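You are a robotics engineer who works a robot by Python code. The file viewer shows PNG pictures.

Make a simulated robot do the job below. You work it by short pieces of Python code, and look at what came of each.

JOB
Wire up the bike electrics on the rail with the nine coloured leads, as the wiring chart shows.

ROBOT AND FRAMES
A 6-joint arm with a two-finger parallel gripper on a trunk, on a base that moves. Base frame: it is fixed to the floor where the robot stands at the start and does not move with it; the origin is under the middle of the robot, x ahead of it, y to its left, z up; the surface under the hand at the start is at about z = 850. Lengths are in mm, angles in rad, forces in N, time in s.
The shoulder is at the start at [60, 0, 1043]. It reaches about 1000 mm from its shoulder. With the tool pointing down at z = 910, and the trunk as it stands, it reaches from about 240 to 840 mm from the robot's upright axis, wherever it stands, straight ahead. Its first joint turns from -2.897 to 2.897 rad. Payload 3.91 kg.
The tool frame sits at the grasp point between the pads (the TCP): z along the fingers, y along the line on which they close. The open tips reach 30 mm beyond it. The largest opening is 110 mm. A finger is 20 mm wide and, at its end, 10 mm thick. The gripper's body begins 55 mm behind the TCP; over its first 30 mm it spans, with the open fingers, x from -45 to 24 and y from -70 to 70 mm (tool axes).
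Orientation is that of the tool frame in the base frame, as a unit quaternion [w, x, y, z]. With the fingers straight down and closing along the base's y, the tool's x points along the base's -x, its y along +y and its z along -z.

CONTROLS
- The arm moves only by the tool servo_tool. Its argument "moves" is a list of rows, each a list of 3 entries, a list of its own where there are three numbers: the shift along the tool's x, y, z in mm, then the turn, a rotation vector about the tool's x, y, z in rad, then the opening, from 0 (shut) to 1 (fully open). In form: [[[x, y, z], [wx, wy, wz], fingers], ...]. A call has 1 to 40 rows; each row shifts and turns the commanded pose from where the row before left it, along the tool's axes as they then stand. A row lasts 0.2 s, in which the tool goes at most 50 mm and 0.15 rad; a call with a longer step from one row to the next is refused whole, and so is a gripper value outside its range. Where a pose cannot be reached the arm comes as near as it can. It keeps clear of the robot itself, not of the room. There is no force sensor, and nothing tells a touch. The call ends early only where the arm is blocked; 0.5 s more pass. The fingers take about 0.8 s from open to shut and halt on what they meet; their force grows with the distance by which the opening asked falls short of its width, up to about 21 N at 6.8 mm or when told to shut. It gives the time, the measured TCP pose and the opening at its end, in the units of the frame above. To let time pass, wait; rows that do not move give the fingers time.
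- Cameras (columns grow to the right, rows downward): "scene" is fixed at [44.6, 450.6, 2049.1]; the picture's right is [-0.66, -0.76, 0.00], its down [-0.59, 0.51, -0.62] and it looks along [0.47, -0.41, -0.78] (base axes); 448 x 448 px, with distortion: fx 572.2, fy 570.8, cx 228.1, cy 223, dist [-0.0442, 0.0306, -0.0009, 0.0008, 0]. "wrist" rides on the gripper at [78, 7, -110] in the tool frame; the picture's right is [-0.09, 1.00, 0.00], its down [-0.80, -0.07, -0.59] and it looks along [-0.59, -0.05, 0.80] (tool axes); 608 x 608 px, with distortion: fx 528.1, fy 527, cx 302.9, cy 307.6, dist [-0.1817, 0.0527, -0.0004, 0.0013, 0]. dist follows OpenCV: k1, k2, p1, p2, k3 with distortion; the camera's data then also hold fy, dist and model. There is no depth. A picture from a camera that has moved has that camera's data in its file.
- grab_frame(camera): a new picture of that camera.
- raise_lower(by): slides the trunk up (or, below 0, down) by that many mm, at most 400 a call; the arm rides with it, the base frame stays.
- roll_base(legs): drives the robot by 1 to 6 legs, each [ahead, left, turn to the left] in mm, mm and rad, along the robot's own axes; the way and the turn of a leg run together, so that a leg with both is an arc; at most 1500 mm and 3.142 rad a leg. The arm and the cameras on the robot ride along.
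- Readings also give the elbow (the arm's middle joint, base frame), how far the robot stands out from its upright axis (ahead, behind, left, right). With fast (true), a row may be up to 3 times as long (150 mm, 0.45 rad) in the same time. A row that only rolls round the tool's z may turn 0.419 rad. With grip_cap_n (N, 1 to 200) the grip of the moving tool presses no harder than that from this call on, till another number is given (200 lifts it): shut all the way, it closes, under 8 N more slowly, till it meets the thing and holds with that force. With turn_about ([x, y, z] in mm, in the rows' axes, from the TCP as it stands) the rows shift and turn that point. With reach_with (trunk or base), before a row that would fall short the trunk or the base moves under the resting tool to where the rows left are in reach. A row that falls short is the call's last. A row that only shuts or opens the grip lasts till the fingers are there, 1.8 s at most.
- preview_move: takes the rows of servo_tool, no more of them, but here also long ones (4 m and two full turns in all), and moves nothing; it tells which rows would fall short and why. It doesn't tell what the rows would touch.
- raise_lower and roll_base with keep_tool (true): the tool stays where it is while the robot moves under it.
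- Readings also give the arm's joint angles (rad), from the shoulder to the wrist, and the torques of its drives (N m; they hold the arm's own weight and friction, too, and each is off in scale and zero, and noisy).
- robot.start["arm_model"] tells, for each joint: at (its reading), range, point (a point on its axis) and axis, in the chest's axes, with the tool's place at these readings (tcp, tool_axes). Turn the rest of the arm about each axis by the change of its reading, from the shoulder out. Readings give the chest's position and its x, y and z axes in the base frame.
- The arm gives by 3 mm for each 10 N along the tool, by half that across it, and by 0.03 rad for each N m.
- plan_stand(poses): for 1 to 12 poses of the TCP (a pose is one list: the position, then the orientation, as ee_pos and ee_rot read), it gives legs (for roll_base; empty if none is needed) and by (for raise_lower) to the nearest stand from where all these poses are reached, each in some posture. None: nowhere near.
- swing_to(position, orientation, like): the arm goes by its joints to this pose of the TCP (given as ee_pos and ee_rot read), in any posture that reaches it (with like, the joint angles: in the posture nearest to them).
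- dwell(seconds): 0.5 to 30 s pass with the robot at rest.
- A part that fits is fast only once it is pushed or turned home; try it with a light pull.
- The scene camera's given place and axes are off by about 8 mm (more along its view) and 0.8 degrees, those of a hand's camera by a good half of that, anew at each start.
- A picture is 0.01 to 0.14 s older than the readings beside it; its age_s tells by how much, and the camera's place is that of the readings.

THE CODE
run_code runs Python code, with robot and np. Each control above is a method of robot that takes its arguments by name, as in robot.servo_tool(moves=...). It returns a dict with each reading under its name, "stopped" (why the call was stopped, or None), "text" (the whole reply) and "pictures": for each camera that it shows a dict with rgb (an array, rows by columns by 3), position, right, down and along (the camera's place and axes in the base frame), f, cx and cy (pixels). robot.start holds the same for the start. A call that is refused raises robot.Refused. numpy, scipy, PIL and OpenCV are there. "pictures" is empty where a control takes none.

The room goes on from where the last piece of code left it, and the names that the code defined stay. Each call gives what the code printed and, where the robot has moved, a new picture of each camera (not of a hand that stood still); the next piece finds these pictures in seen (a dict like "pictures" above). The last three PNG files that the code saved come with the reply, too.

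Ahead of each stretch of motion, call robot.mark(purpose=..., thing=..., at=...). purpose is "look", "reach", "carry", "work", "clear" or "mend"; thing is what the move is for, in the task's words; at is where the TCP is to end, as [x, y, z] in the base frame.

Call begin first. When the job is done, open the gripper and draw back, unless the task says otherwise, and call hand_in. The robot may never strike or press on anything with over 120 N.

Request:
begin()

```text
The code runs in /workdir/runs/start0.
time_s: 0.0
ee_pos: [435.0, 245.6, 1163.8]
ee_rot: [0.0, 0.001, 1.0, -0.001]
opening: 110.0
joint angles: [-0.726, 0.332, 0.0, 1.368, 0.0, 1.442, 0.726]
joint torques: [0.59, -13.92, -0.6, -7.58, -0.99, -0.03, -0.04]
elbow: [132.1, 64.2, 1465.1]
trunk travel left (down, up): [-458.0, 82.0]
robot x, y, heading: [-1.8, 1.3, -0.0]
stands out: [486.0, 280.0, 345.0, 280.0]
chest position: [0.9, 1.8, 1043.1]
chest axes: [[1.0, 0.0, -0.0005], [0.0, 1.0, -0.0008], [0.0005, 0.0008, 1.0]]
at 0 s; pictures: scene, wrist
```

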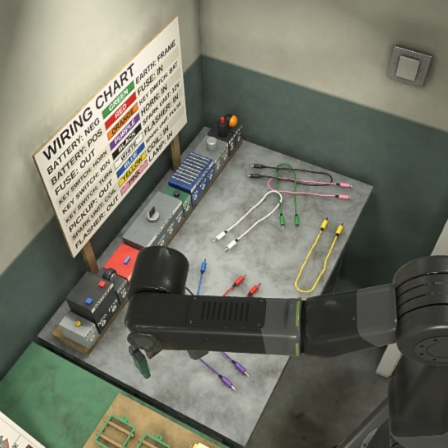

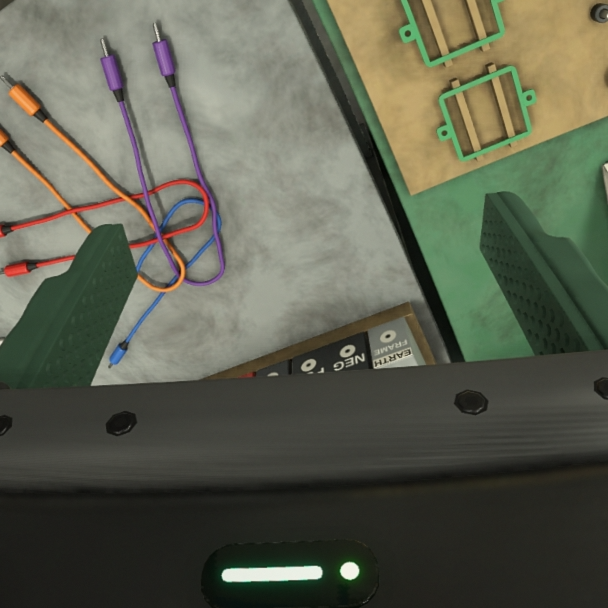

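```python
from PIL import Image
import cv2, json
s=robot.start
print(s.keys())
for k,v in s.items():
    if k!='pictures': print(k, v)
for c,p in s['pictures'].items():
    print(c,{k:v for k,v in p.items() if k!='rgb'})
im=Image.fromarray(s['pictures']['scene']['rgb'])
im.resize((1344,1344),Image.LANCZOS).save('scene.png')
im.crop((20,10,220,280)).resize((1000,1350),Image.LANCZOS).save('chart.png')
```

```text
dict_keys(['stopped', 'text', 'time_s', 'ee_pos', 'ee_rot', 'opening', 'joint angles', 'joint torques', 'elbow', 'trunk travel left (down, up)', 'robot x, y, heading', 'stands out', 'chest position', 'chest axes', 'pictures', 'arm_model'])
stopped None
text time_s: 0.0
ee_pos: [435.0, 245.6, 1163.8]
ee_rot: [0.0, 0.001, 1.0, -0.001]
opening: 110.0
joint angles: [-0.726, 0.332, 0.0, 1.368, 0.0, 1.442, 0.726]
joint torques: [0.59, -13.92, -0.6, -7.58, -0.99, -0.03, -0.04]
elbow: [132.1, 64.2, 1465.1]
trunk travel left (down, up): [-458.0, 82.0]
robot x, y, heading: [-1.8, 1.3, -0.0]
stands out: [486.0, 280.0, 345.0, 280.0]
chest position: [0.9, 1.8, 1043.1]
chest axes: [[1.0, 0.0, -0.0005], [0.0, 1.0, -0.0008], [0.0005, 0.0008, 1.0]]
time_s 0.0
ee_pos [435.0, 245.6, 1163.8]
ee_rot [0.0, 0.001, 1.0, -0.001]
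opening 110.0
joint angles [-0.726, 0.332, 0.0, 1.368, 0.0, 1.442, 0.726]
joint torques [0.59, -13.92, -0.6, -7.58, -0.99, -0.03, -0.04]
elbow [132.1, 64.2, 1465.1]
trunk travel left (down, up) [-458.0, 82.0]
robot x, y, heading [-1.8, 1.3, -0.0]
stands out [486.0, 280.0, 345.0, 280.0]
chest position [0.9, 1.8, 1043.1]
chest axes [[1.0, 0.0, -0.0005], [0.0, 1.0, -0.0008], [0.0005, 0.0008, 1.0]]
arm_model {'at': [-0.72641, 0.33109, 0.0, 1.36834, 0.0, 1.44217, 0.72641], 'range': [[-2.86234, 2.86234], [-1.46608, 2.05949], [0.0, 0.0], [0.03491, 2.6529], [-2.86234, 2.86234], [-2.00713, 2.00713], [-3.00197, 3.00197]], 'point': [[59.6, -0.7, -179.9], [59.5, -0.8, 0.1], [90.8, 26.9, 122.2], [128.4, 60.3, 423.1], [209.1, 131.9, 358.9], [433.8, 244.5, 327.7], [433.8, 244.6, 257.7]], 'axis': [[0.0005, 0.0008, -1.0], [-0.6641, 0.7476, 0.0002], [0.0, 0.0, 0.0], [-0.6641, 0.7476, 0.0002], [0.7415, 0.6588, -0.1274], [-0.6641, 0.7476, 0.0002], [0.0005, 0.0007, -1.0]], 'slides': [False, False, False, False, False, False, False], 'tcp': [433.9, 244.7, 122.7], 'tool_axes': [[-1.0, 0.0, -0.0005], [0.0, 1.0, 0.0007], [0.0005, 0.0007, -1.0]]}
scene {'position': array([  44.6,  450.6, 2049.1]), 'right': array([-0.6555, -0.7552,  0.    ]), 'down': array([-0.592 ,  0.5139, -0.6208]), 'along': array([ 0.4688, -0.407 , -0.784 ]), 'f': 572.2, 'cx': 228.1, 'cy': 223.0, 'fy': 570.8, 'dist': array([-0.0442,  0.0306, -0.0009,  0.0008,  0.    ]), 'model': 'radial', 'age_s': 0.038}
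wrist {'position': array([ 357. ,  253.2, 1273.3]), 'right': array([ 0.0861,  0.9963, -0.0026]), 'down': array([ 0.8015, -0.0678,  0.5943]), 'along': array([ 0.5919, -0.0533, -0.8042]), 'f': 528.1, 'cx': 302.9, 'cy': 307.6, 'fy': 527.0, 'dist': array([-0.1817,  0.0527, -0.0004,  0.0013,  0.    ]), 'model': 'radial', 'age_s': 0.044}
at 0 s; pictures: scene.png, chart.png
```

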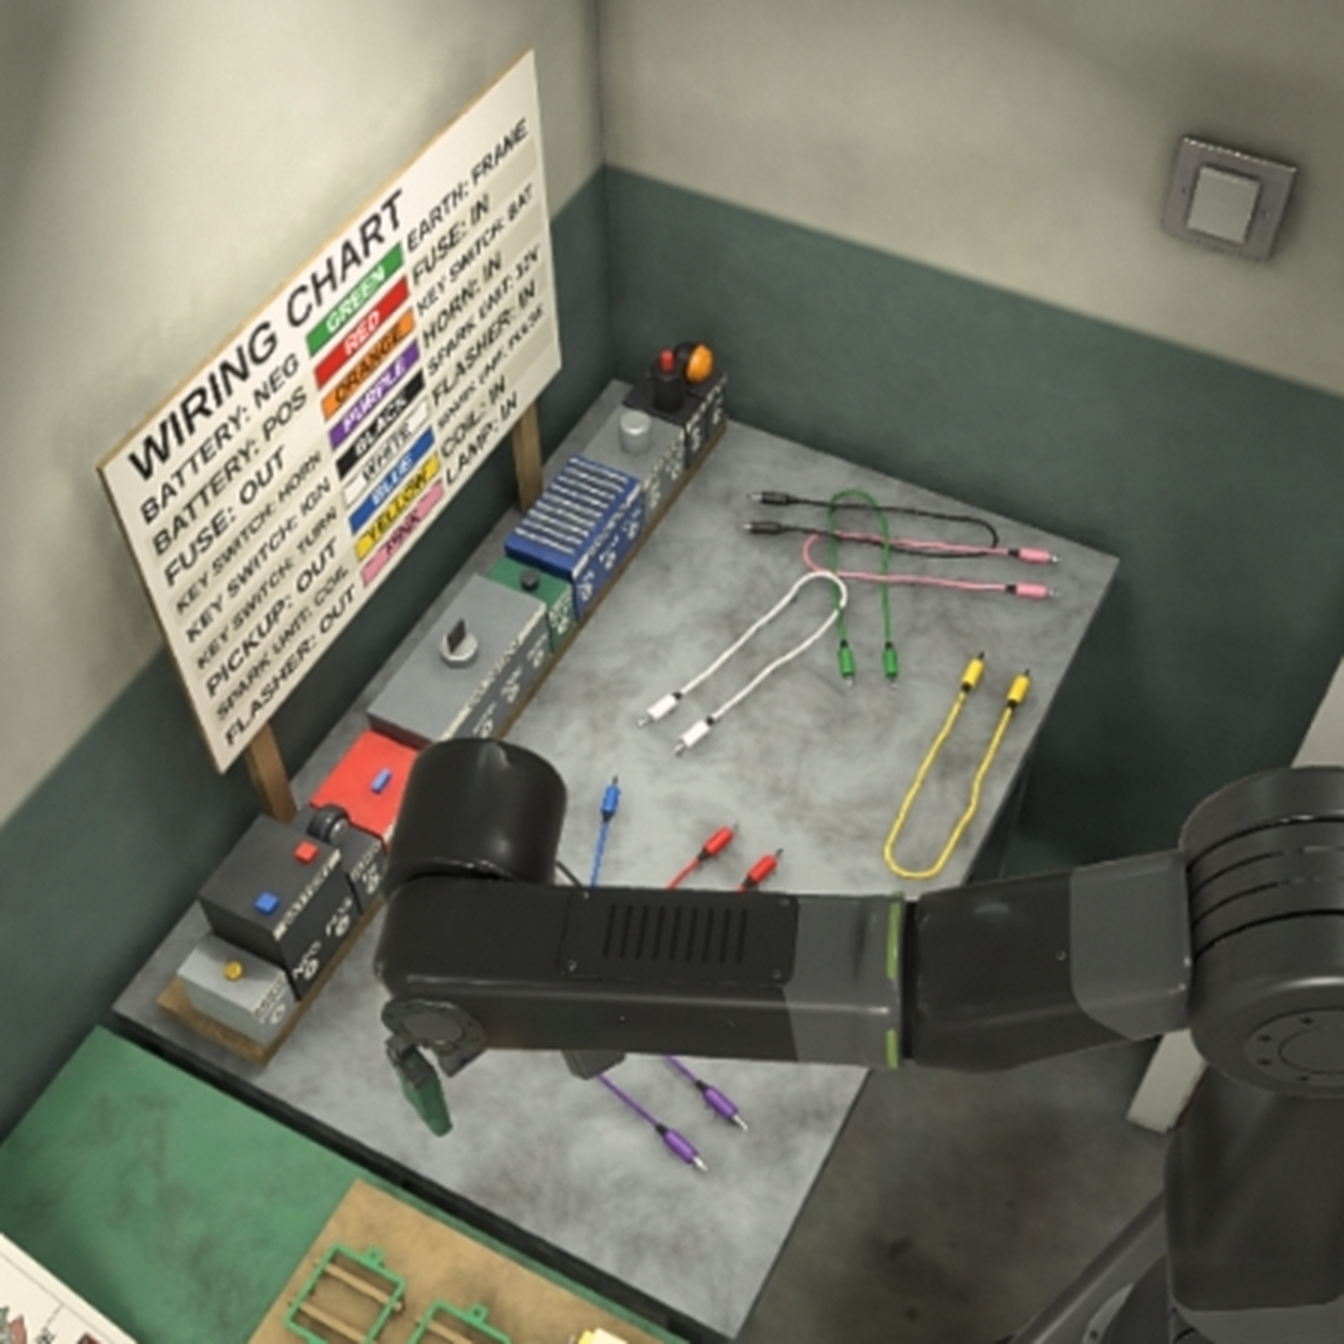

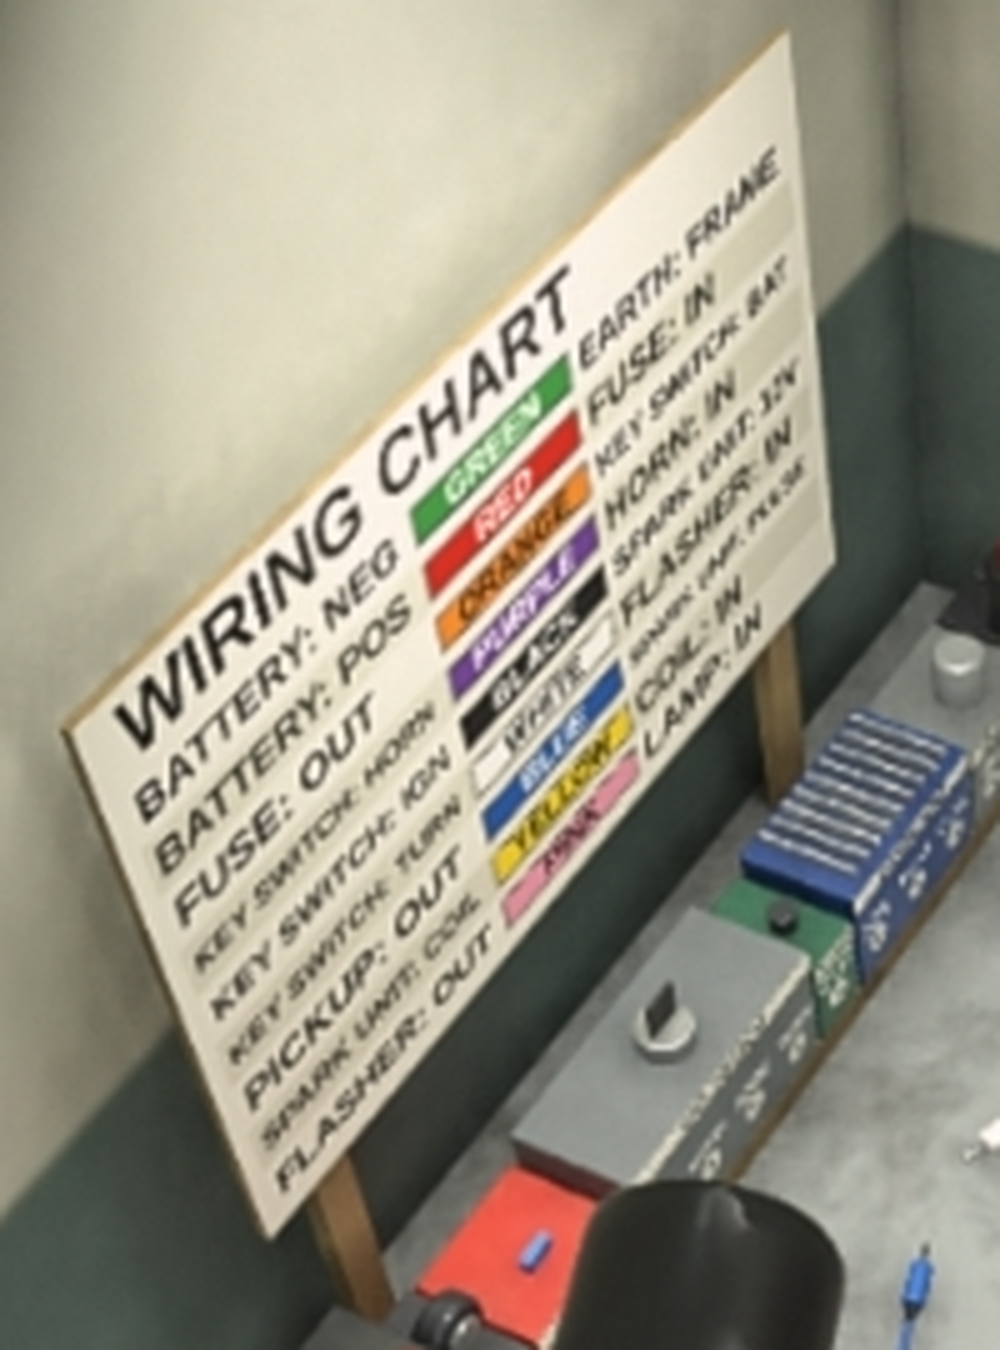

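```python
from scipy.spatial.transform import Rotation as Rot
np.set_printoptions(precision=2,suppress=True,linewidth=160)
def Kof(p): return np.array([[p['f'],0,p['cx']],[0,p['fy'],p['cy']],[0,0,1.]])
def Rof(p):
    R=np.stack([p['right'],p['down'],p['along']],1)
    u,_,vt=np.linalg.svd(R); return u@vt
def ray(p,uv):
    uv=np.array(uv,float).reshape(-1,1,2)
    n=cv2.undistortPointsIter(uv,Kof(p),np.array(p['dist'],float),None,None,(cv2.TERM_CRITERIA_COUNT|cv2.TERM_CRITERIA_EPS,50,1e-9)).reshape(-1,2)
    d=np.c_[n,np.ones(len(n))]@Rof(p).T
    return d/np.linalg.norm(d,axis=1)[:,None]
def onz(p,uv,z):
    d=ray(p,uv); o=np.array(p['position'])
    r=o+d*((z-o[2])/d[:,2])[:,None]
    return r[0] if np.ndim(uv)==1 else r
def proj(p,X):
    X=np.array(X,float); one=X.ndim==1
    Xc=(X.reshape(-1,3)-p['position'])@Rof(p)
    uv,_=cv2.projectPoints(Xc.reshape(-1,1,3),np.zeros(3),np.zeros(3),Kof(p),np.array(p['dist'],float))
    uv=uv.reshape(-1,2)
    return uv[0] if one else uv
def ortho(p,x0,x1,y0,y1,z,s=2.0):
    # picture up = +x, picture left = +y
    xs=np.arange(x1,x0,-1/s); ys=np.arange(y1,y0,-1/s)
    Y,X=np.meshgrid(ys,xs)
    P=np.c_[X.ravel(),Y.ravel(),np.full(X.size,z)]
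    Xc=(P-p['position'])@Rof(p)
    x=Xc[:,0]/Xc[:,2]; y=Xc[:,1]/Xc[:,2]; r2=x*x+y*y
    k1,k2,p1,p2,k3=p['dist']
    f=1+k1*r2+k2*r2*r2
    u=p['f']*(x*f+2*p1*x*y+p2*(r2+2*x*x))+p['cx']; v=p['fy']*(y*f+p1*(r2+2*y*y)+2*p2*x*y)+p['cy']
    bad=(Xc[:,2]<1)|(r2>1.5); u[bad]=-10
    im=cv2.remap(p['rgb'],u.reshape(X.shape).astype('f4'),v.reshape(X.shape).astype('f4'),cv2.INTER_CUBIC)
    im=np.ascontiguousarray(im)
    st=50 if (x1-x0)>250 else 20
    for gx in range(int(np.ceil(x0/st))*st,int(x1),st):
        r=int((x1-gx)*s); cv2.line(im,(0,r),(8,r),(255,255,0),1); cv2.putText(im,str(gx),(10,r+4),0,0.4,(255,255,0),1)
        for gy in range(int(np.ceil(y0/st))*st,int(y1),st):
            cv2.circle(im,(int((y1-gy)*s),r),1,(0,255,255),-1)
    for gy in range(int(np.ceil(y0/st))*st,int(y1),st):
        c=int((y1-gy)*s); cv2.line(im,(c,0),(c,8),(255,255,0),1); cv2.putText(im,str(gy),(c-14,20),0,0.4,(255,255,0),1)
    return im
def save(a,n): Image.fromarray(a).save(n)
S0=s['pictures']['scene']; W0=s['pictures']['wrist']
save(ortho(S0,100,950,-700,500,855,1.2),'o_scene.png')
save(ortho(W0,250,850,-50,500,855,2),'o_w.png')
Image.fromarray(W0['rgb']).resize((1216,1216),Image.LANCZOS).save('w.png')
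```

```text
at 0 s; pictures: o_scene.png, o_w.png, w.png
```

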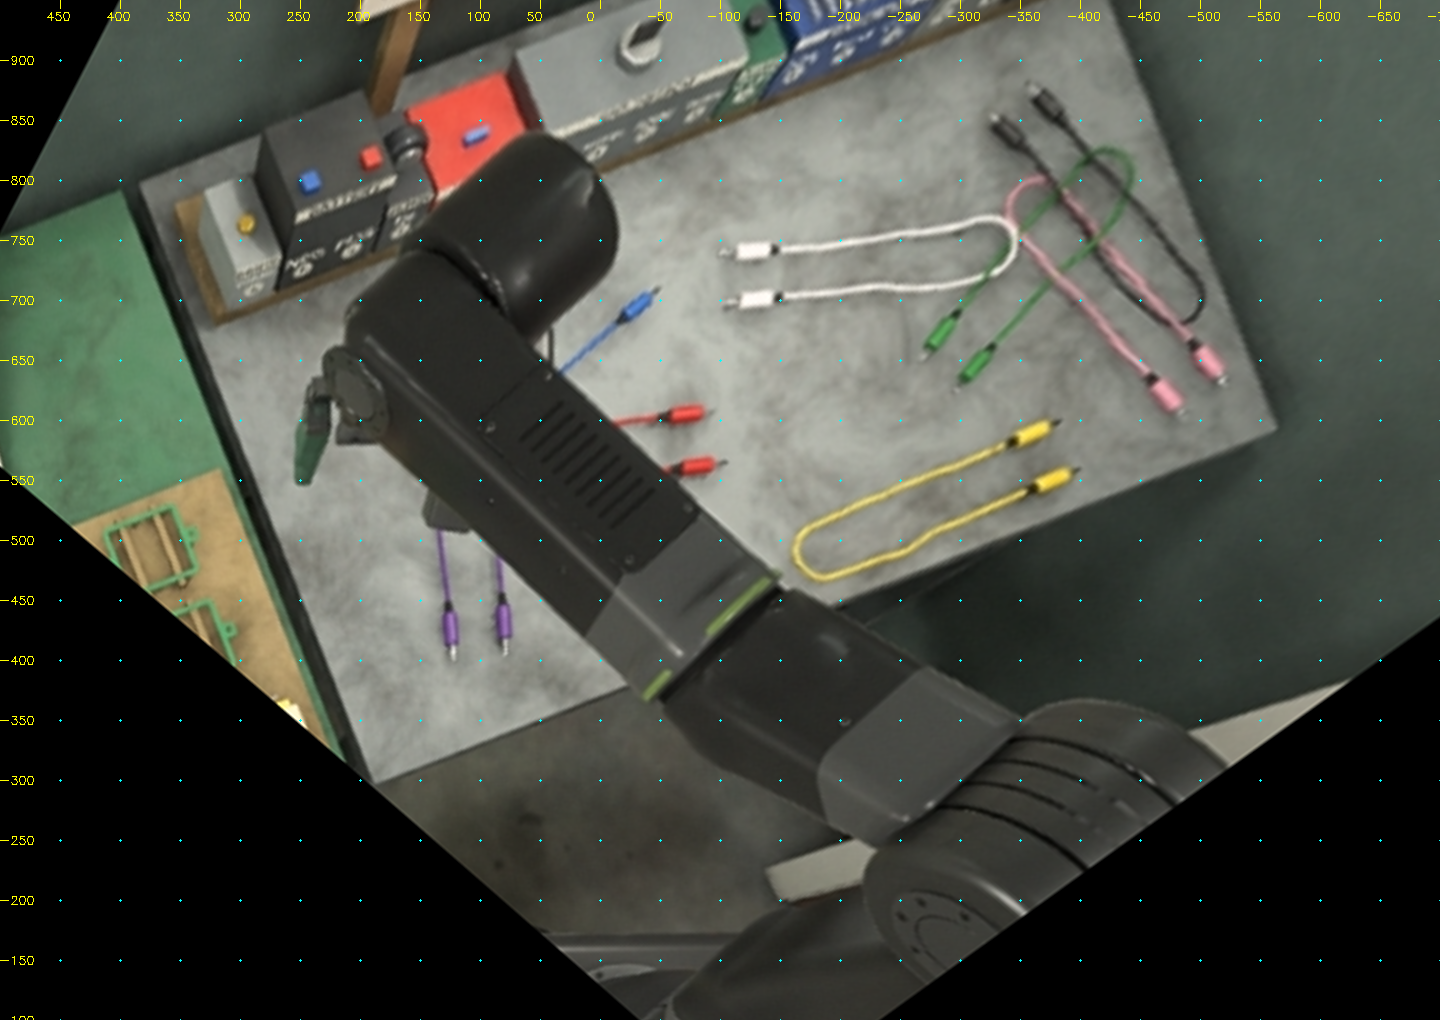

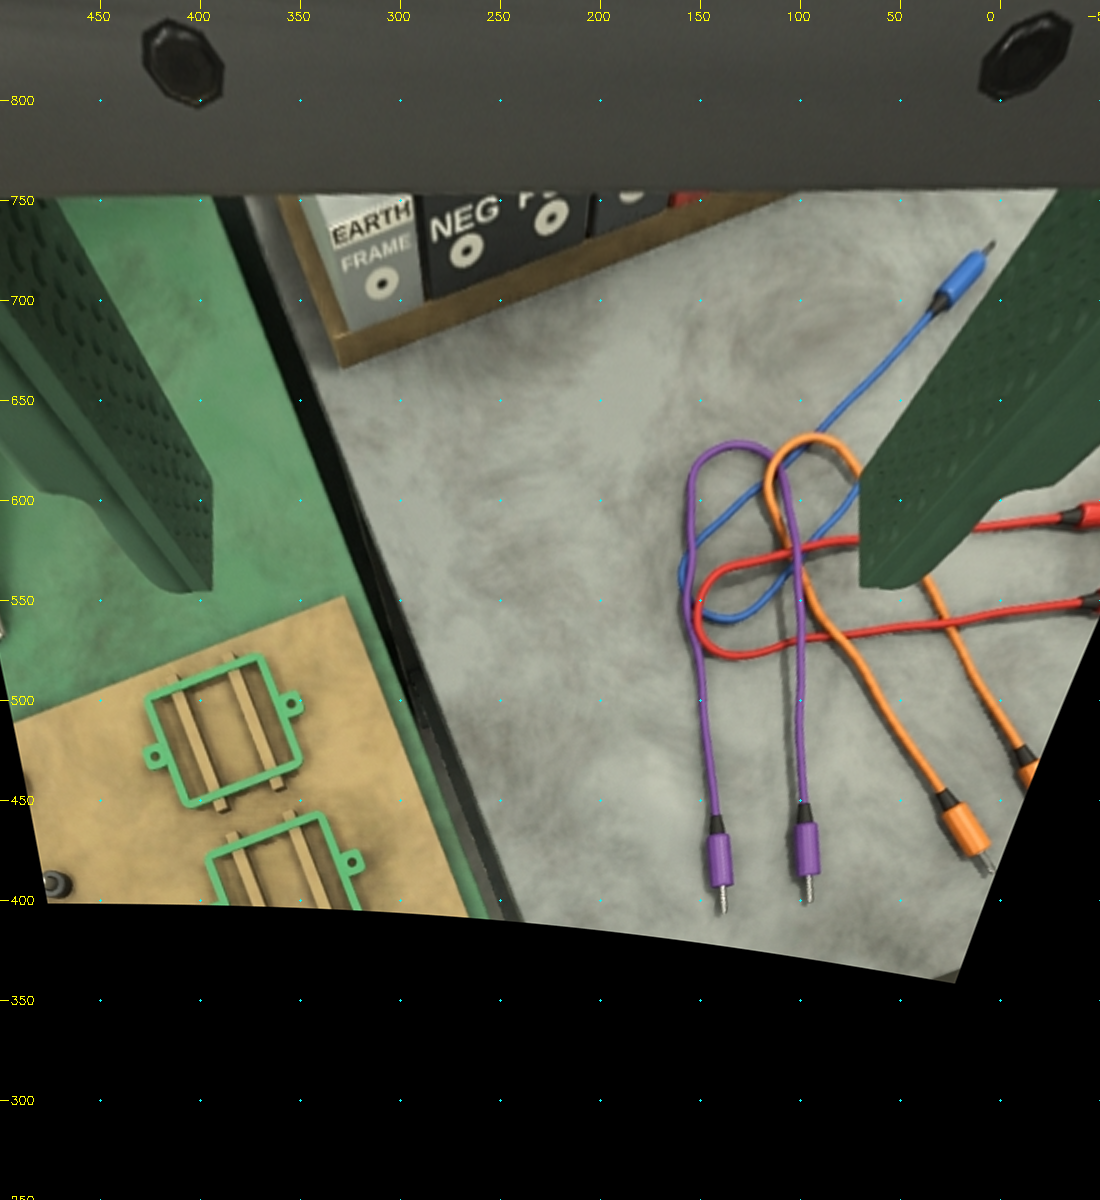

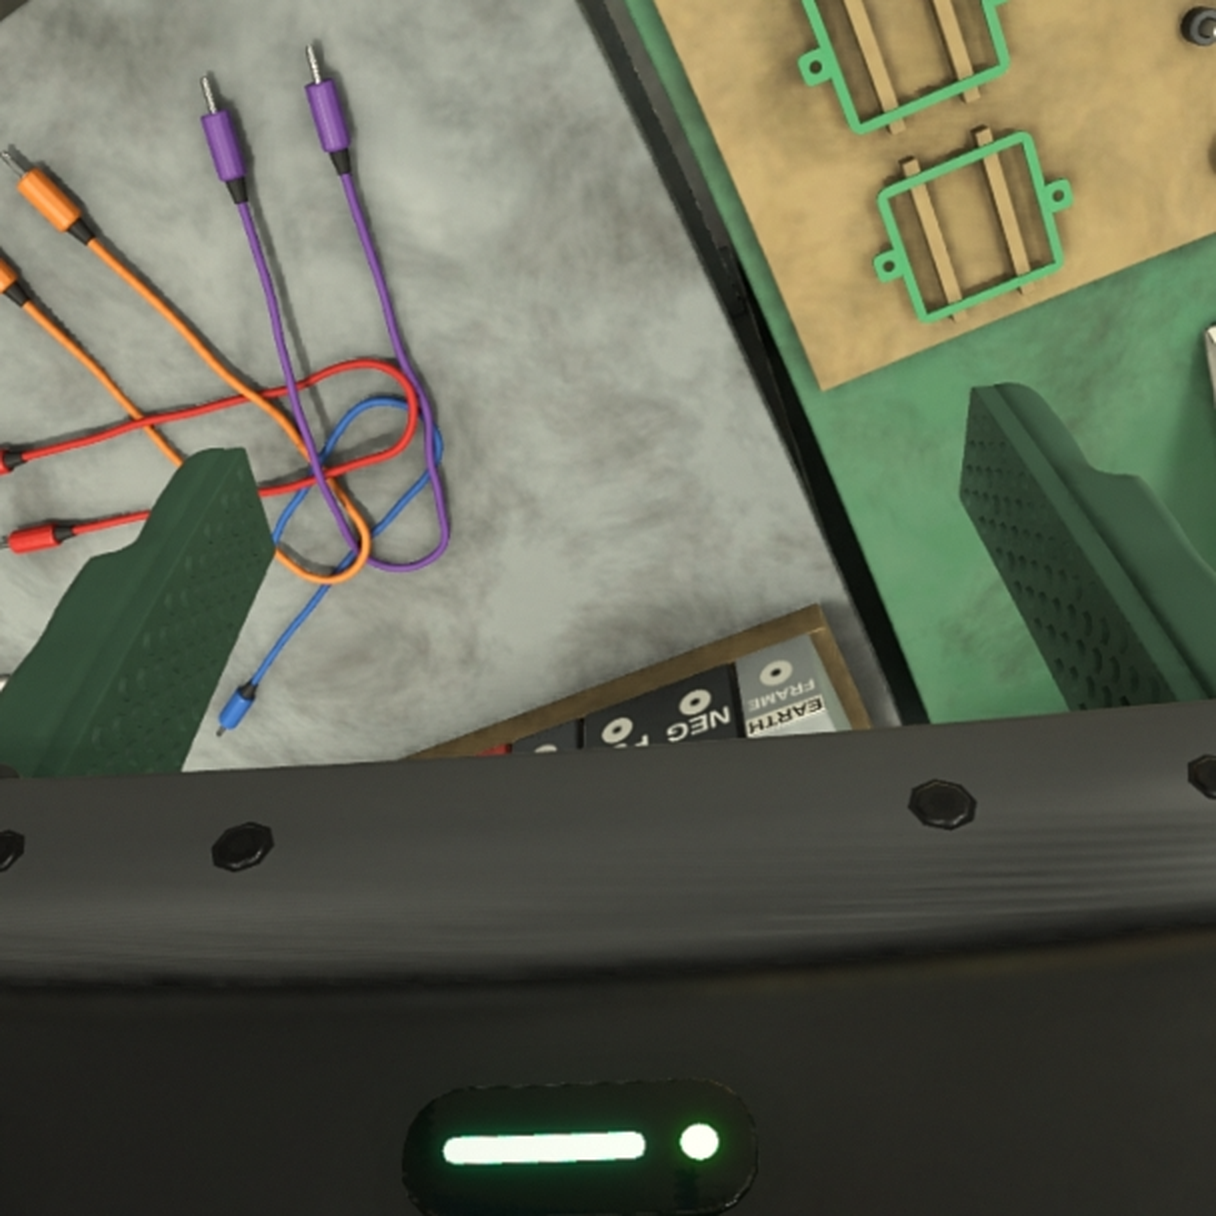

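```python
im=Image.fromarray(S0['rgb']).crop((248,180,448,448)).resize((1000,1340),Image.LANCZOS)
a=np.array(im).astype(float); a=255*(a/255)**0.7
save(a.astype('u1'),'a.png')
c1=onz(S0,(735/3,1338/3),850); c2=onz(S0,(1118/3,558/3),850); c3=onz(S0,(113/3,1003/3),850)
print(c1,c2,c3)
d=c2-c1; print(np.degrees(np.arctan2(d[0],-d[1])), np.linalg.norm(d))
for uv in [(1130/3,1115/3),(1165/3,1132/3),(1010/3,850/3)]:
    print(onz(S0,uv,0))
print(onz(W0,(410,302),862),onz(W0,(200,379),862))
```

```text
[297.   185.76 850.  ] [ 594.87 -567.69  850.  ] [801.94 380.71 850.  ]
21.57095800845214 810.1905291933749
[ 353.29 -565.46    0.  ]
[ 309.21 -581.05    0.  ]
[ 723.42 -745.6     0.  ]
[661.71 329.7  862.  ] [746.88 105.78 862.  ]
at 0 s; pictures: a.png
```

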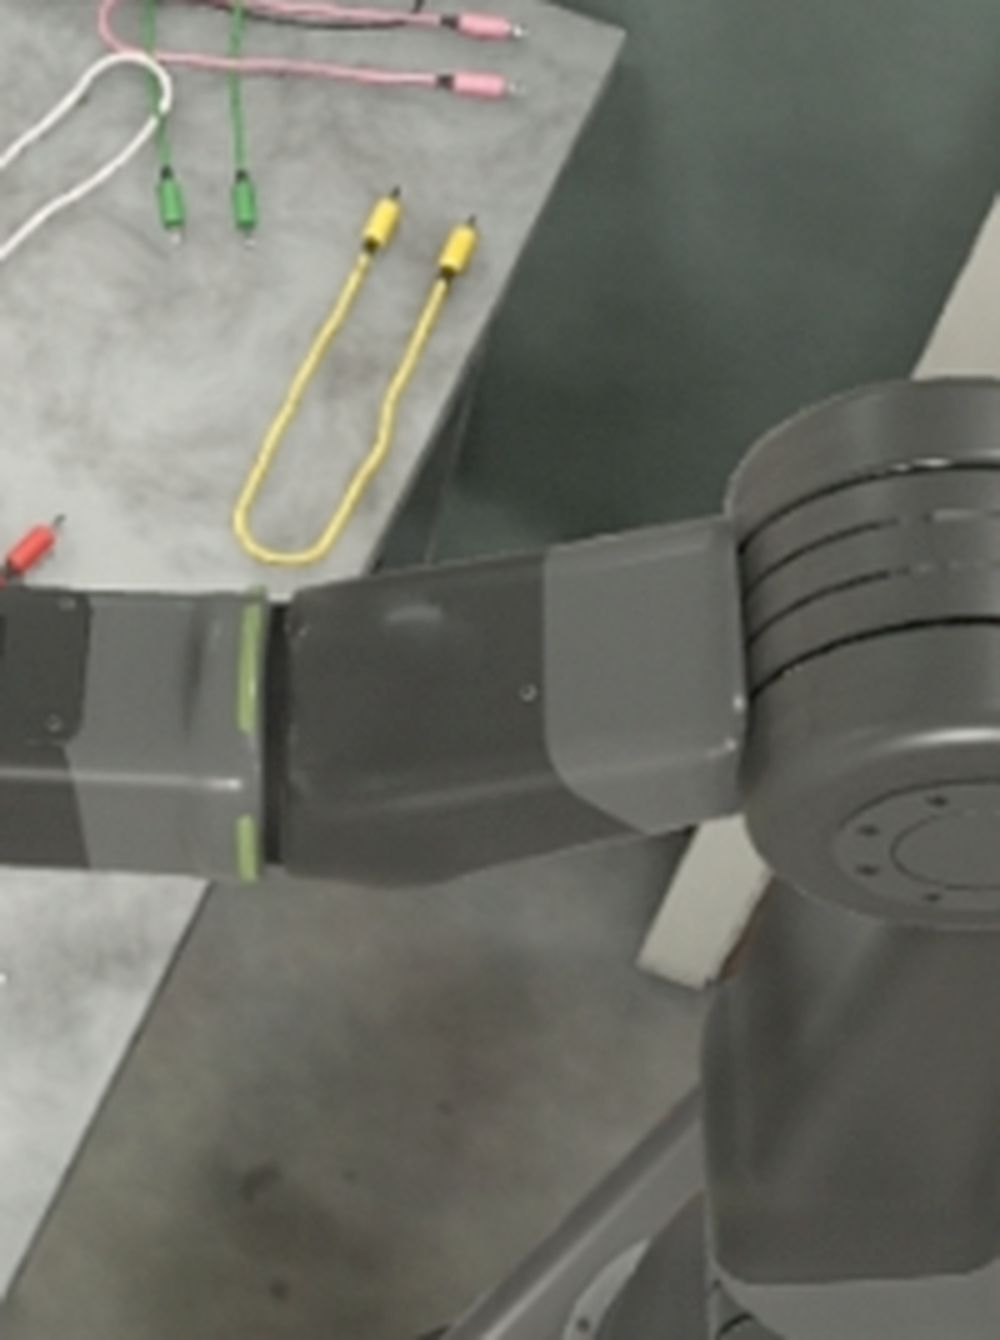

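```python
TH=np.radians(21.3)
def Rz(a): return Rot.from_rotvec([0,0,a]).as_matrix()
def Ry(a): return Rot.from_rotvec([0,a,0]).as_matrix()
RT=Rz(TH)
def T2B(p): return np.array(p,float)@RT.T
def B2T(p): return np.array(p,float)@RT
RD=np.diag([-1.,1,-1])
def toolR(yaw,tilt=0.):
    # yaw: base heading of the pin (tool -x); tilt>0: fingertips lead toward the pin
    return Rz(yaw)@Ry(-tilt)@RD
def quat(R):
    q=Rot.from_matrix(R).as_quat(); return [q[3],q[0],q[1],q[2]]
def Rq(q): return Rot.from_quat([q[1],q[2],q[3],q[0]]).as_matrix()
print(toolR(0,0.3))
for tilt in (0,0.26):
    poses=[list(T2B([735,v,915]))+quat(toolR(TH,tilt)) for v in (35,-700)]+[list(T2B([410,-700,885]))+quat(toolR(-1.0,tilt)), list(T2B([670,-640,885]))+quat(toolR(0.8,tilt))]
    r=robot.plan_stand(poses=[[float(x) for x in p] for p in poses]); print(r['text'])
```

```text
[[-0.96  0.    0.3 ]
 [ 0.    1.    0.  ]
 [-0.3   0.   -0.96]]
legs: [[300.0, -225.0, 0.0]]
by: -100.0
legs: [[300.0, -150.0, 0.0]]
by: -100.0
at 0 s; pictures: scene, wrist
```

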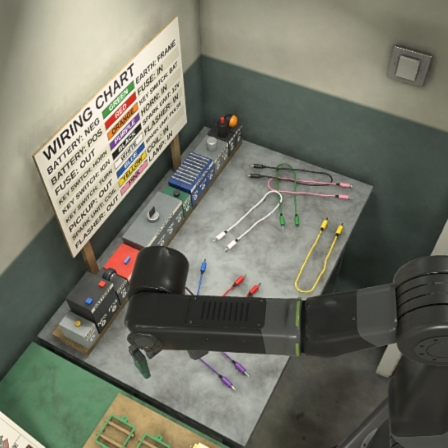

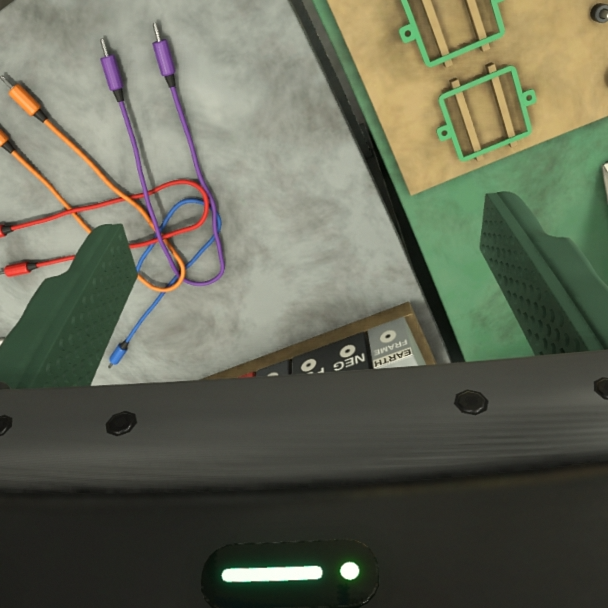

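```python
LOG=[]   # every picture with its pose
def keep(tag,r,p,cam):
    LOG.append(dict(tag=tag,cam=cam,p=p,pos=np.array(r['ee_pos']),R=Rq(r['ee_rot']),open=r['opening'],q=r['joint angles'],t=r['time_s']))
    return len(LOG)-1
keep('start',s,W0,'wrist'); keep('start',s,S0,'scene')
tgt=T2B([25,-300,0]); d=tgt[:2]-np.array([-1.8,1.3])
leg=(Rz(-TH/2)[:2,:2]@d)/(np.sin(TH/2)/(TH/2))
print(leg)
robot.mark(purpose='reach',thing='the leads and the rail (stand square to the table)',at=[float(x) for x in T2B([460,-55,1164])])
r=robot.roll_base(legs=[[float(leg[0]),float(leg[1]),float(TH)]])
print(r['text']); print(r['pictures'].keys())
```

```text
[  82.01 -293.51]
time_s: 2.2
ee_pos: [446.3, 113.7, 1163.9]
ee_rot: [0.0, -0.187, 0.982, -0.001]
opening: 110.0
joint angles: [-0.726, 0.332, 0.0, 1.368, 0.0, 1.442, 0.726]
joint torques: [0.52, -13.55, -0.48, -7.64, -1.09, -0.01, -0.08]
elbow: [230.2, -171.9, 1465.0]
trunk travel left (down, up): [-458.0, 82.0]
robot x, y, heading: [136.2, -277.5, 0.376]
stands out: [485.0, 280.0, 346.0, 280.0]
chest position: [132.9, -276.0, 1042.5]
chest axes: [[0.9301, 0.3673, -0.0003], [-0.3673, 0.9301, -0.0012], [-0.0001, 0.0012, 1.0]]
dict_keys([])
at 2 s; pictures: scene, wrist
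```

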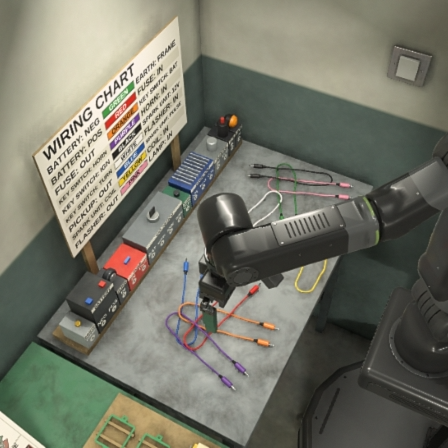

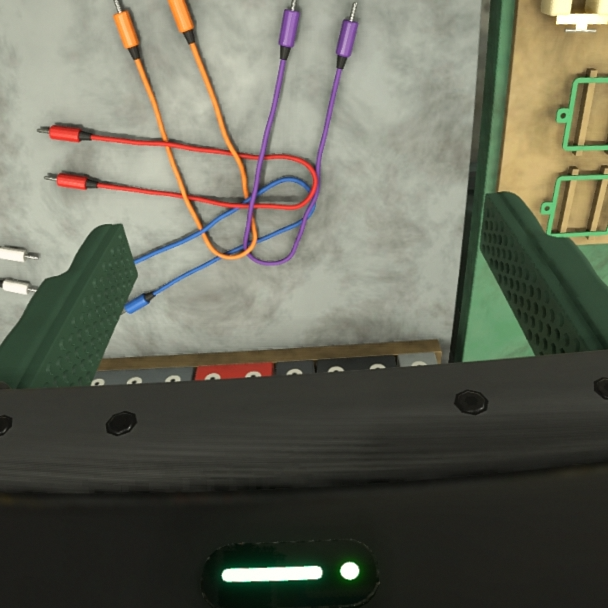

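```python
keep('stand',r,seen['wrist'],'wrist'); keep('stand',r,seen['scene'],'scene')
W1=seen['wrist']; S1=seen['scene']; last=r
def inT(p):
    q=dict(p)
    for k in ('position','right','down','along'): q[k]=B2T(p[k])
    return q
save(ortho(inT(W1),330,800,-420,100,853,2.5),'o_w.png')
save(ortho(inT(S1),300,950,-800,100,855,1.5),'o_scene.png')
for L in LOG:
    if L['cam']=='wrist':
        print(L['R'].T@(L['p']['position']-L['pos']), (L['R'].T@Rof(L['p'])).round(4).tolist())
```

```text
[  78.01    7.22 -109.51] [[-0.0842, -0.8015, -0.592], [0.9965, -0.0673, -0.0505], [0.0006, -0.5941, 0.8044]]
[  78.08    7.19 -109.59] [[-0.0884, -0.8009, -0.5922], [0.9961, -0.0706, -0.0531], [0.0007, -0.5946, 0.804]]
at 2 s; pictures: o_w.png, o_scene.png
```

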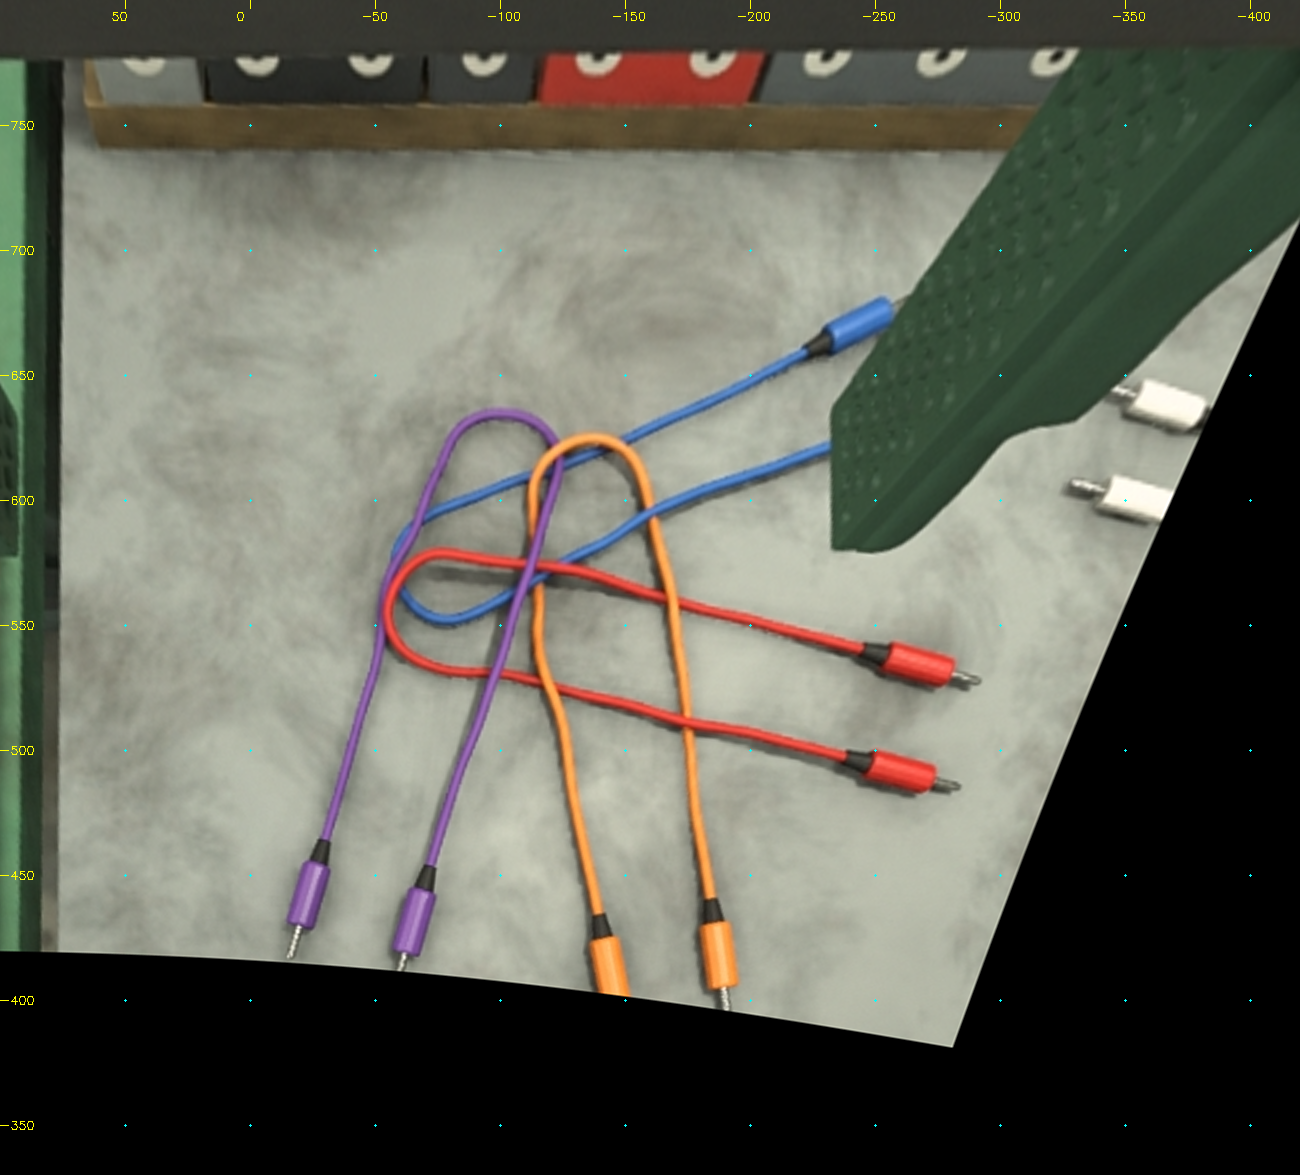

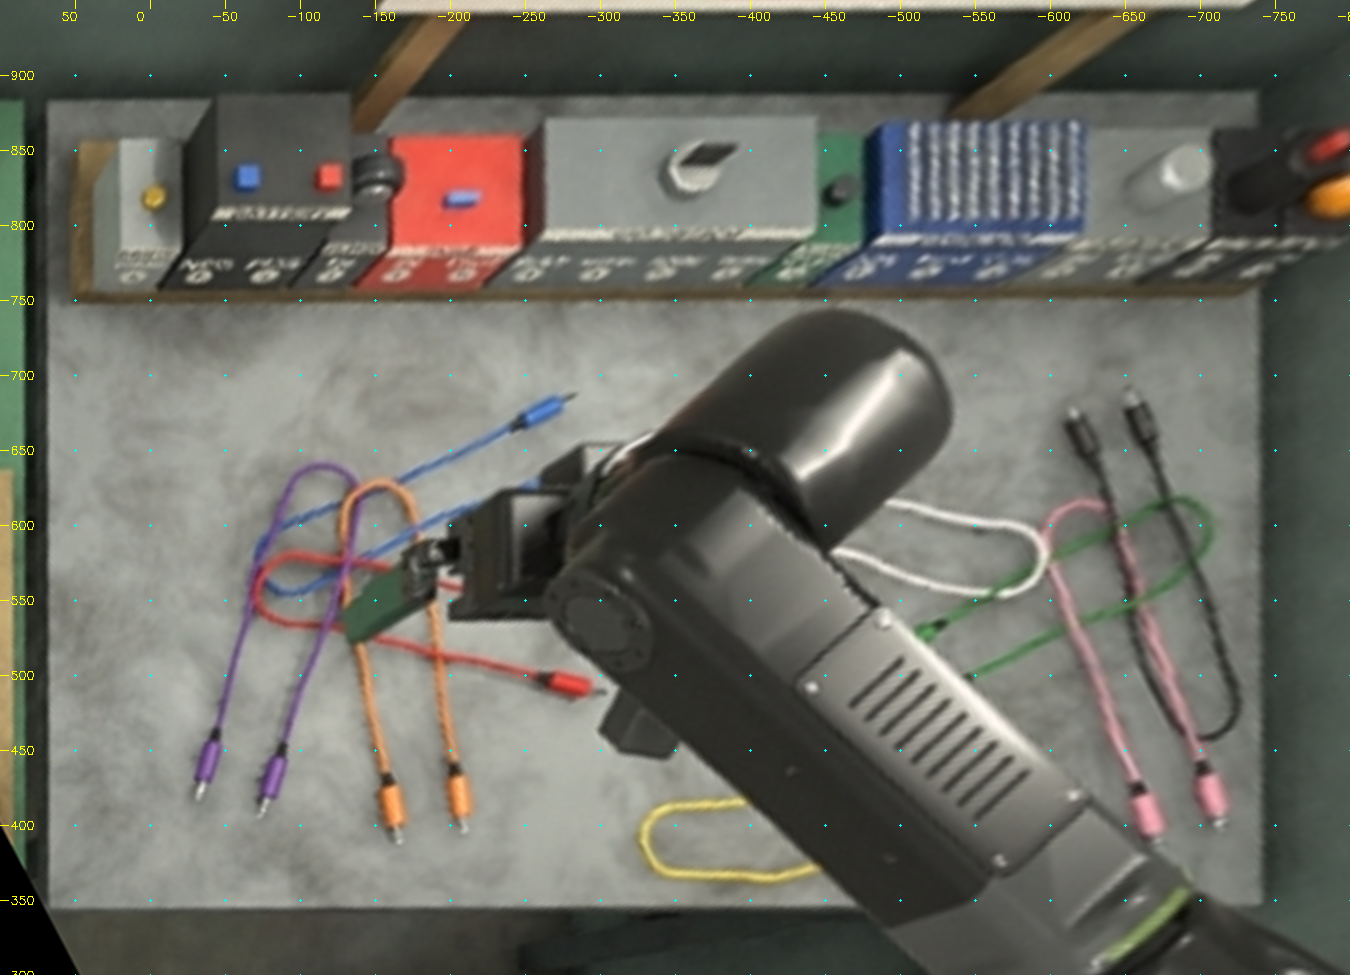

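```python
import time
from scipy.ndimage import gaussian_filter1d
from scipy.spatial.transform import Slerp
TILT=np.radians(15)
def pose_now():
    return B2T(last['ee_pos']), RT.T@Rq(last['ee_rot'])
def yaw_tilt(R):
    yaw=np.arctan2(-R[0,1],R[1,1]); Q=Rz(-yaw)@R
    return yaw, np.arctan2(Q[0,2],-Q[2,2])
ST=dict(yaw=0.0,open=1.0)
def unwrap_to(y,ref): return y+2*np.pi*np.round((ref-y)/(2*np.pi))
def plan(wps,v=40.,w=0.135,round_mm=12.,start=None):
    # wps: (pos_T, yaw, tilt, opening_mm); smooth path from the present pose
    p0,R0=pose_now() if start is None else start
    y0,t0=yaw_tilt(R0); y0=unwrap_to(y0,ST['yaw'])
    res=Rot.from_matrix(toolR(y0,t0).T@R0).as_rotvec()
    K=[np.r_[p0,y0,t0,ST['open']*110]]+[np.r_[a,b,c,d] for a,b,c,d in wps]
    K=np.array(K,float)
    def cost(D): return np.maximum(np.linalg.norm(D[...,:3],axis=-1)/v,np.hypot(D[...,3],D[...,4])/w)
    c=np.maximum(cost(np.diff(K,axis=0)),1e-3); cs=np.r_[0,np.cumsum(c)]
    n=max(int(cs[-1]*40),20); ss=np.linspace(0,cs[-1],n)
    D=np.stack([np.interp(ss,cs,K[:,i]) for i in range(6)],1)
    sig=round_mm/v*(n/cs[-1])
    if len(K)>2 and sig>0:
        pad=min(int(4*sig)+1,n-1)
        E=np.r_[2*D[0]-D[pad:0:-1],D,2*D[-1]-D[-2:-pad-2:-1]]
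        D=gaussian_filter1d(E,sig,axis=0,mode='nearest')[pad:-pad]; D[0]=K[0]; D[-1]=K[-1]
    cs=np.r_[0,np.cumsum(cost(np.diff(D,axis=0)))+1e-9*np.arange(1,n)]
    L=cs[-1]
    N=max(int(np.ceil(L+1.0)),1) if L>0.3 else 1
    sp=np.ones(N)
    if N>=3: sp[0]=0.55; sp[-1]=0.45
    sp=np.r_[0,np.cumsum(sp)]/sp.sum()*L
    Q=np.stack([np.interp(sp,cs,D[:,i]) for i in range(6)],1)
    rows=[]; p,R=p0,R0
    for k,q in enumerate(Q[1:],1):
        Rn=toolR(q[3],q[4])@Rot.from_rotvec(res*(1-sp[k]/max(L,1e-9))).as_matrix()
        rows.append([[float(x) for x in R.T@(q[:3]-p)],[float(x) for x in Rot.from_matrix(R.T@Rn).as_rotvec()],float(np.clip(q[5]/110,0,1))])
        p,R=q[:3],Rn
    return rows,K[-1]
def run_rows(rows,**kw):
    global last
    for i in range(0,len(rows),40):
        last=robot.servo_tool(moves=rows[i:i+40],**kw)
        if last['stopped']: print('STOPPED',last['stopped']); break
    ST['open']=rows[-1][2]
    return last
def report(tag=''):
    p,R=pose_now(); y,t=yaw_tilt(R); roll=np.arcsin(R[2,1])
    print(tag,'t',last['time_s'],'pos',p,'yaw %.2f tilt %.2f roll %.2f'%tuple(np.degrees([y,t,roll])),'open',last['opening'],'q',last['joint angles'])
def go(wps,**kw):
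    kk={k:kw.pop(k) for k in list(kw) if k in('grip_cap_n','reach_with')}
    rows,end=plan(wps,**kw)
    run_rows(rows,**kk); ST['yaw']=end[3]
    report('go(%d)'%len(rows)); print('   err',pose_now()[0]-end[:3])
    return last
def mark(purpose,thing,atT): robot.mark(purpose=purpose,thing=thing,at=[float(x) for x in T2B(atT)])
def snap(tag,cam='wrist'):
    r=robot.grab_frame(camera=cam)
    rr=r if 'ee_pos' in r else last
    i=keep(tag,rr,r['pictures'][cam],cam); return i
def up(i,k=2,name='w.png',flip=True):
    im=Image.fromarray(LOG[i]['p']['rgb'][:400]); im=im.resize((im.width*k,im.height*k),Image.LANCZOS)
    (im.rotate(180) if flip else im).save(name)
wp=[([490,-250,1100],0,TILT,110)]
rows,_=plan(wp); print(robot.preview_move(moves=rows)['text'])
mark('look','socket labels on the rail',wp[-1][0])
go(wp); print(last['pictures'].keys())
i=snap('survey1'); up(i); print(i)
```

```text
every row is in reach
go(7) t 4.1 pos [ 491.66 -252.23 1100.7 ] yaw 0.11 tilt 14.88 roll 0.11 open 110.0 q [-0.326, 0.195, 0.0, 1.758, -0.099, 0.944, 0.377]
   err [ 1.66 -2.23  0.7 ]
dict_keys([])
4
at 4 s; pictures: scene, wrist, w.png
```

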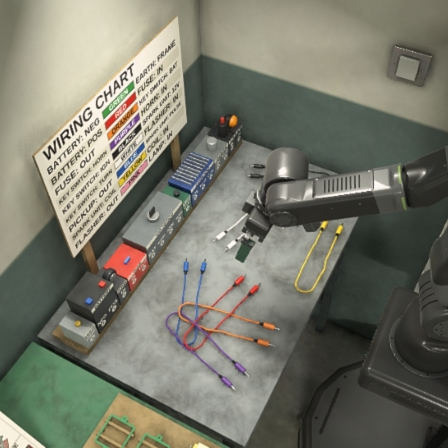

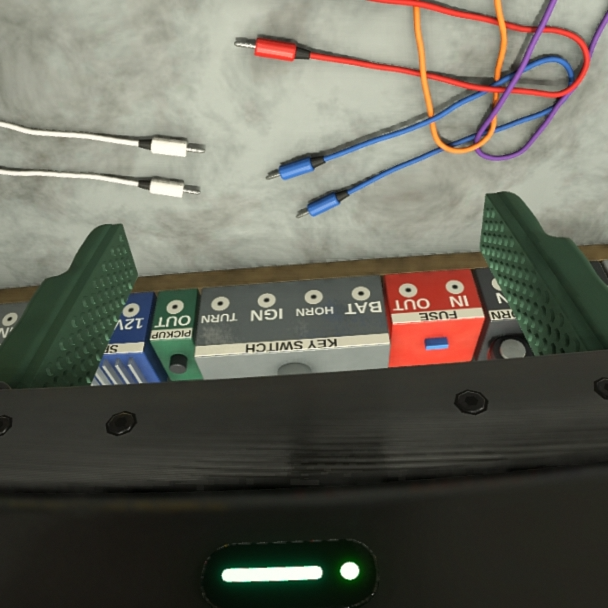

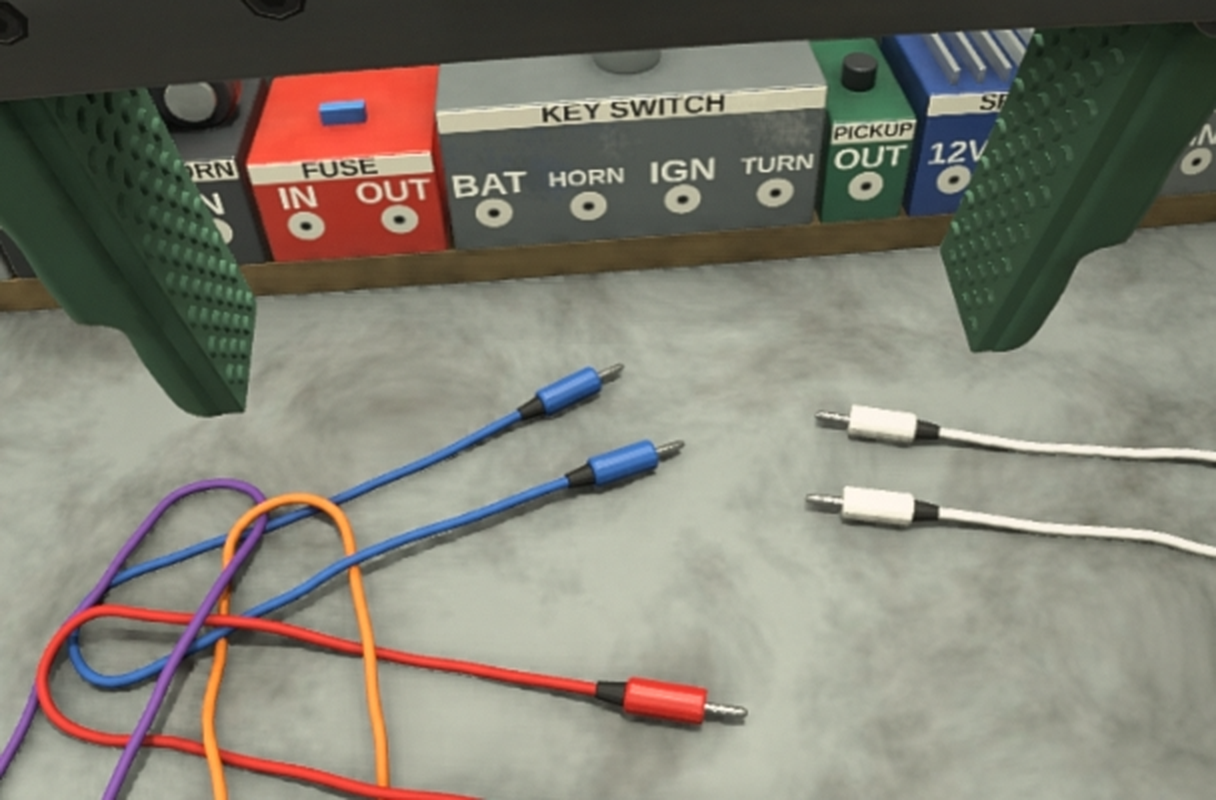

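```python
wp=[([470,-575,1080],0,TILT,110)]
rows,_=plan(wp); print(robot.preview_move(moves=rows)['text'])
mark('look','right-hand socket labels and the crossed leads',wp[-1][0])
go(wp)
i=snap('survey2'); up(i); print(i)
for k in ('ee_pos','ee_rot','chest position','robot x, y, heading','chest axes'): print(k,last[k])
print(robot.grab_frame(camera='wrist')['text'])
```

```text
every row is in reach
go(10) t 7.0 pos [ 468.17 -572.9  1081.1 ] yaw -0.25 tilt 15.21 roll 0.10 open 110.0 q [0.532, 0.358, 0.0, 1.576, 0.159, 0.983, -0.597]
   err [-1.83  2.1   1.1 ]
5
ee_pos [644.3, -363.7, 1081.1]
ee_rot [0.13, -0.181, 0.975, 0.025]
chest position [133.5, -276.5, 1042.3]
robot x, y, heading [136.3, -277.6, 0.376]
chest axes [[0.9302, 0.367, -0.0005], [-0.367, 0.9302, 0.0007], [0.0007, -0.0004, 1.0]]
taken
at 7 s; pictures: scene, wrist, w.png
```

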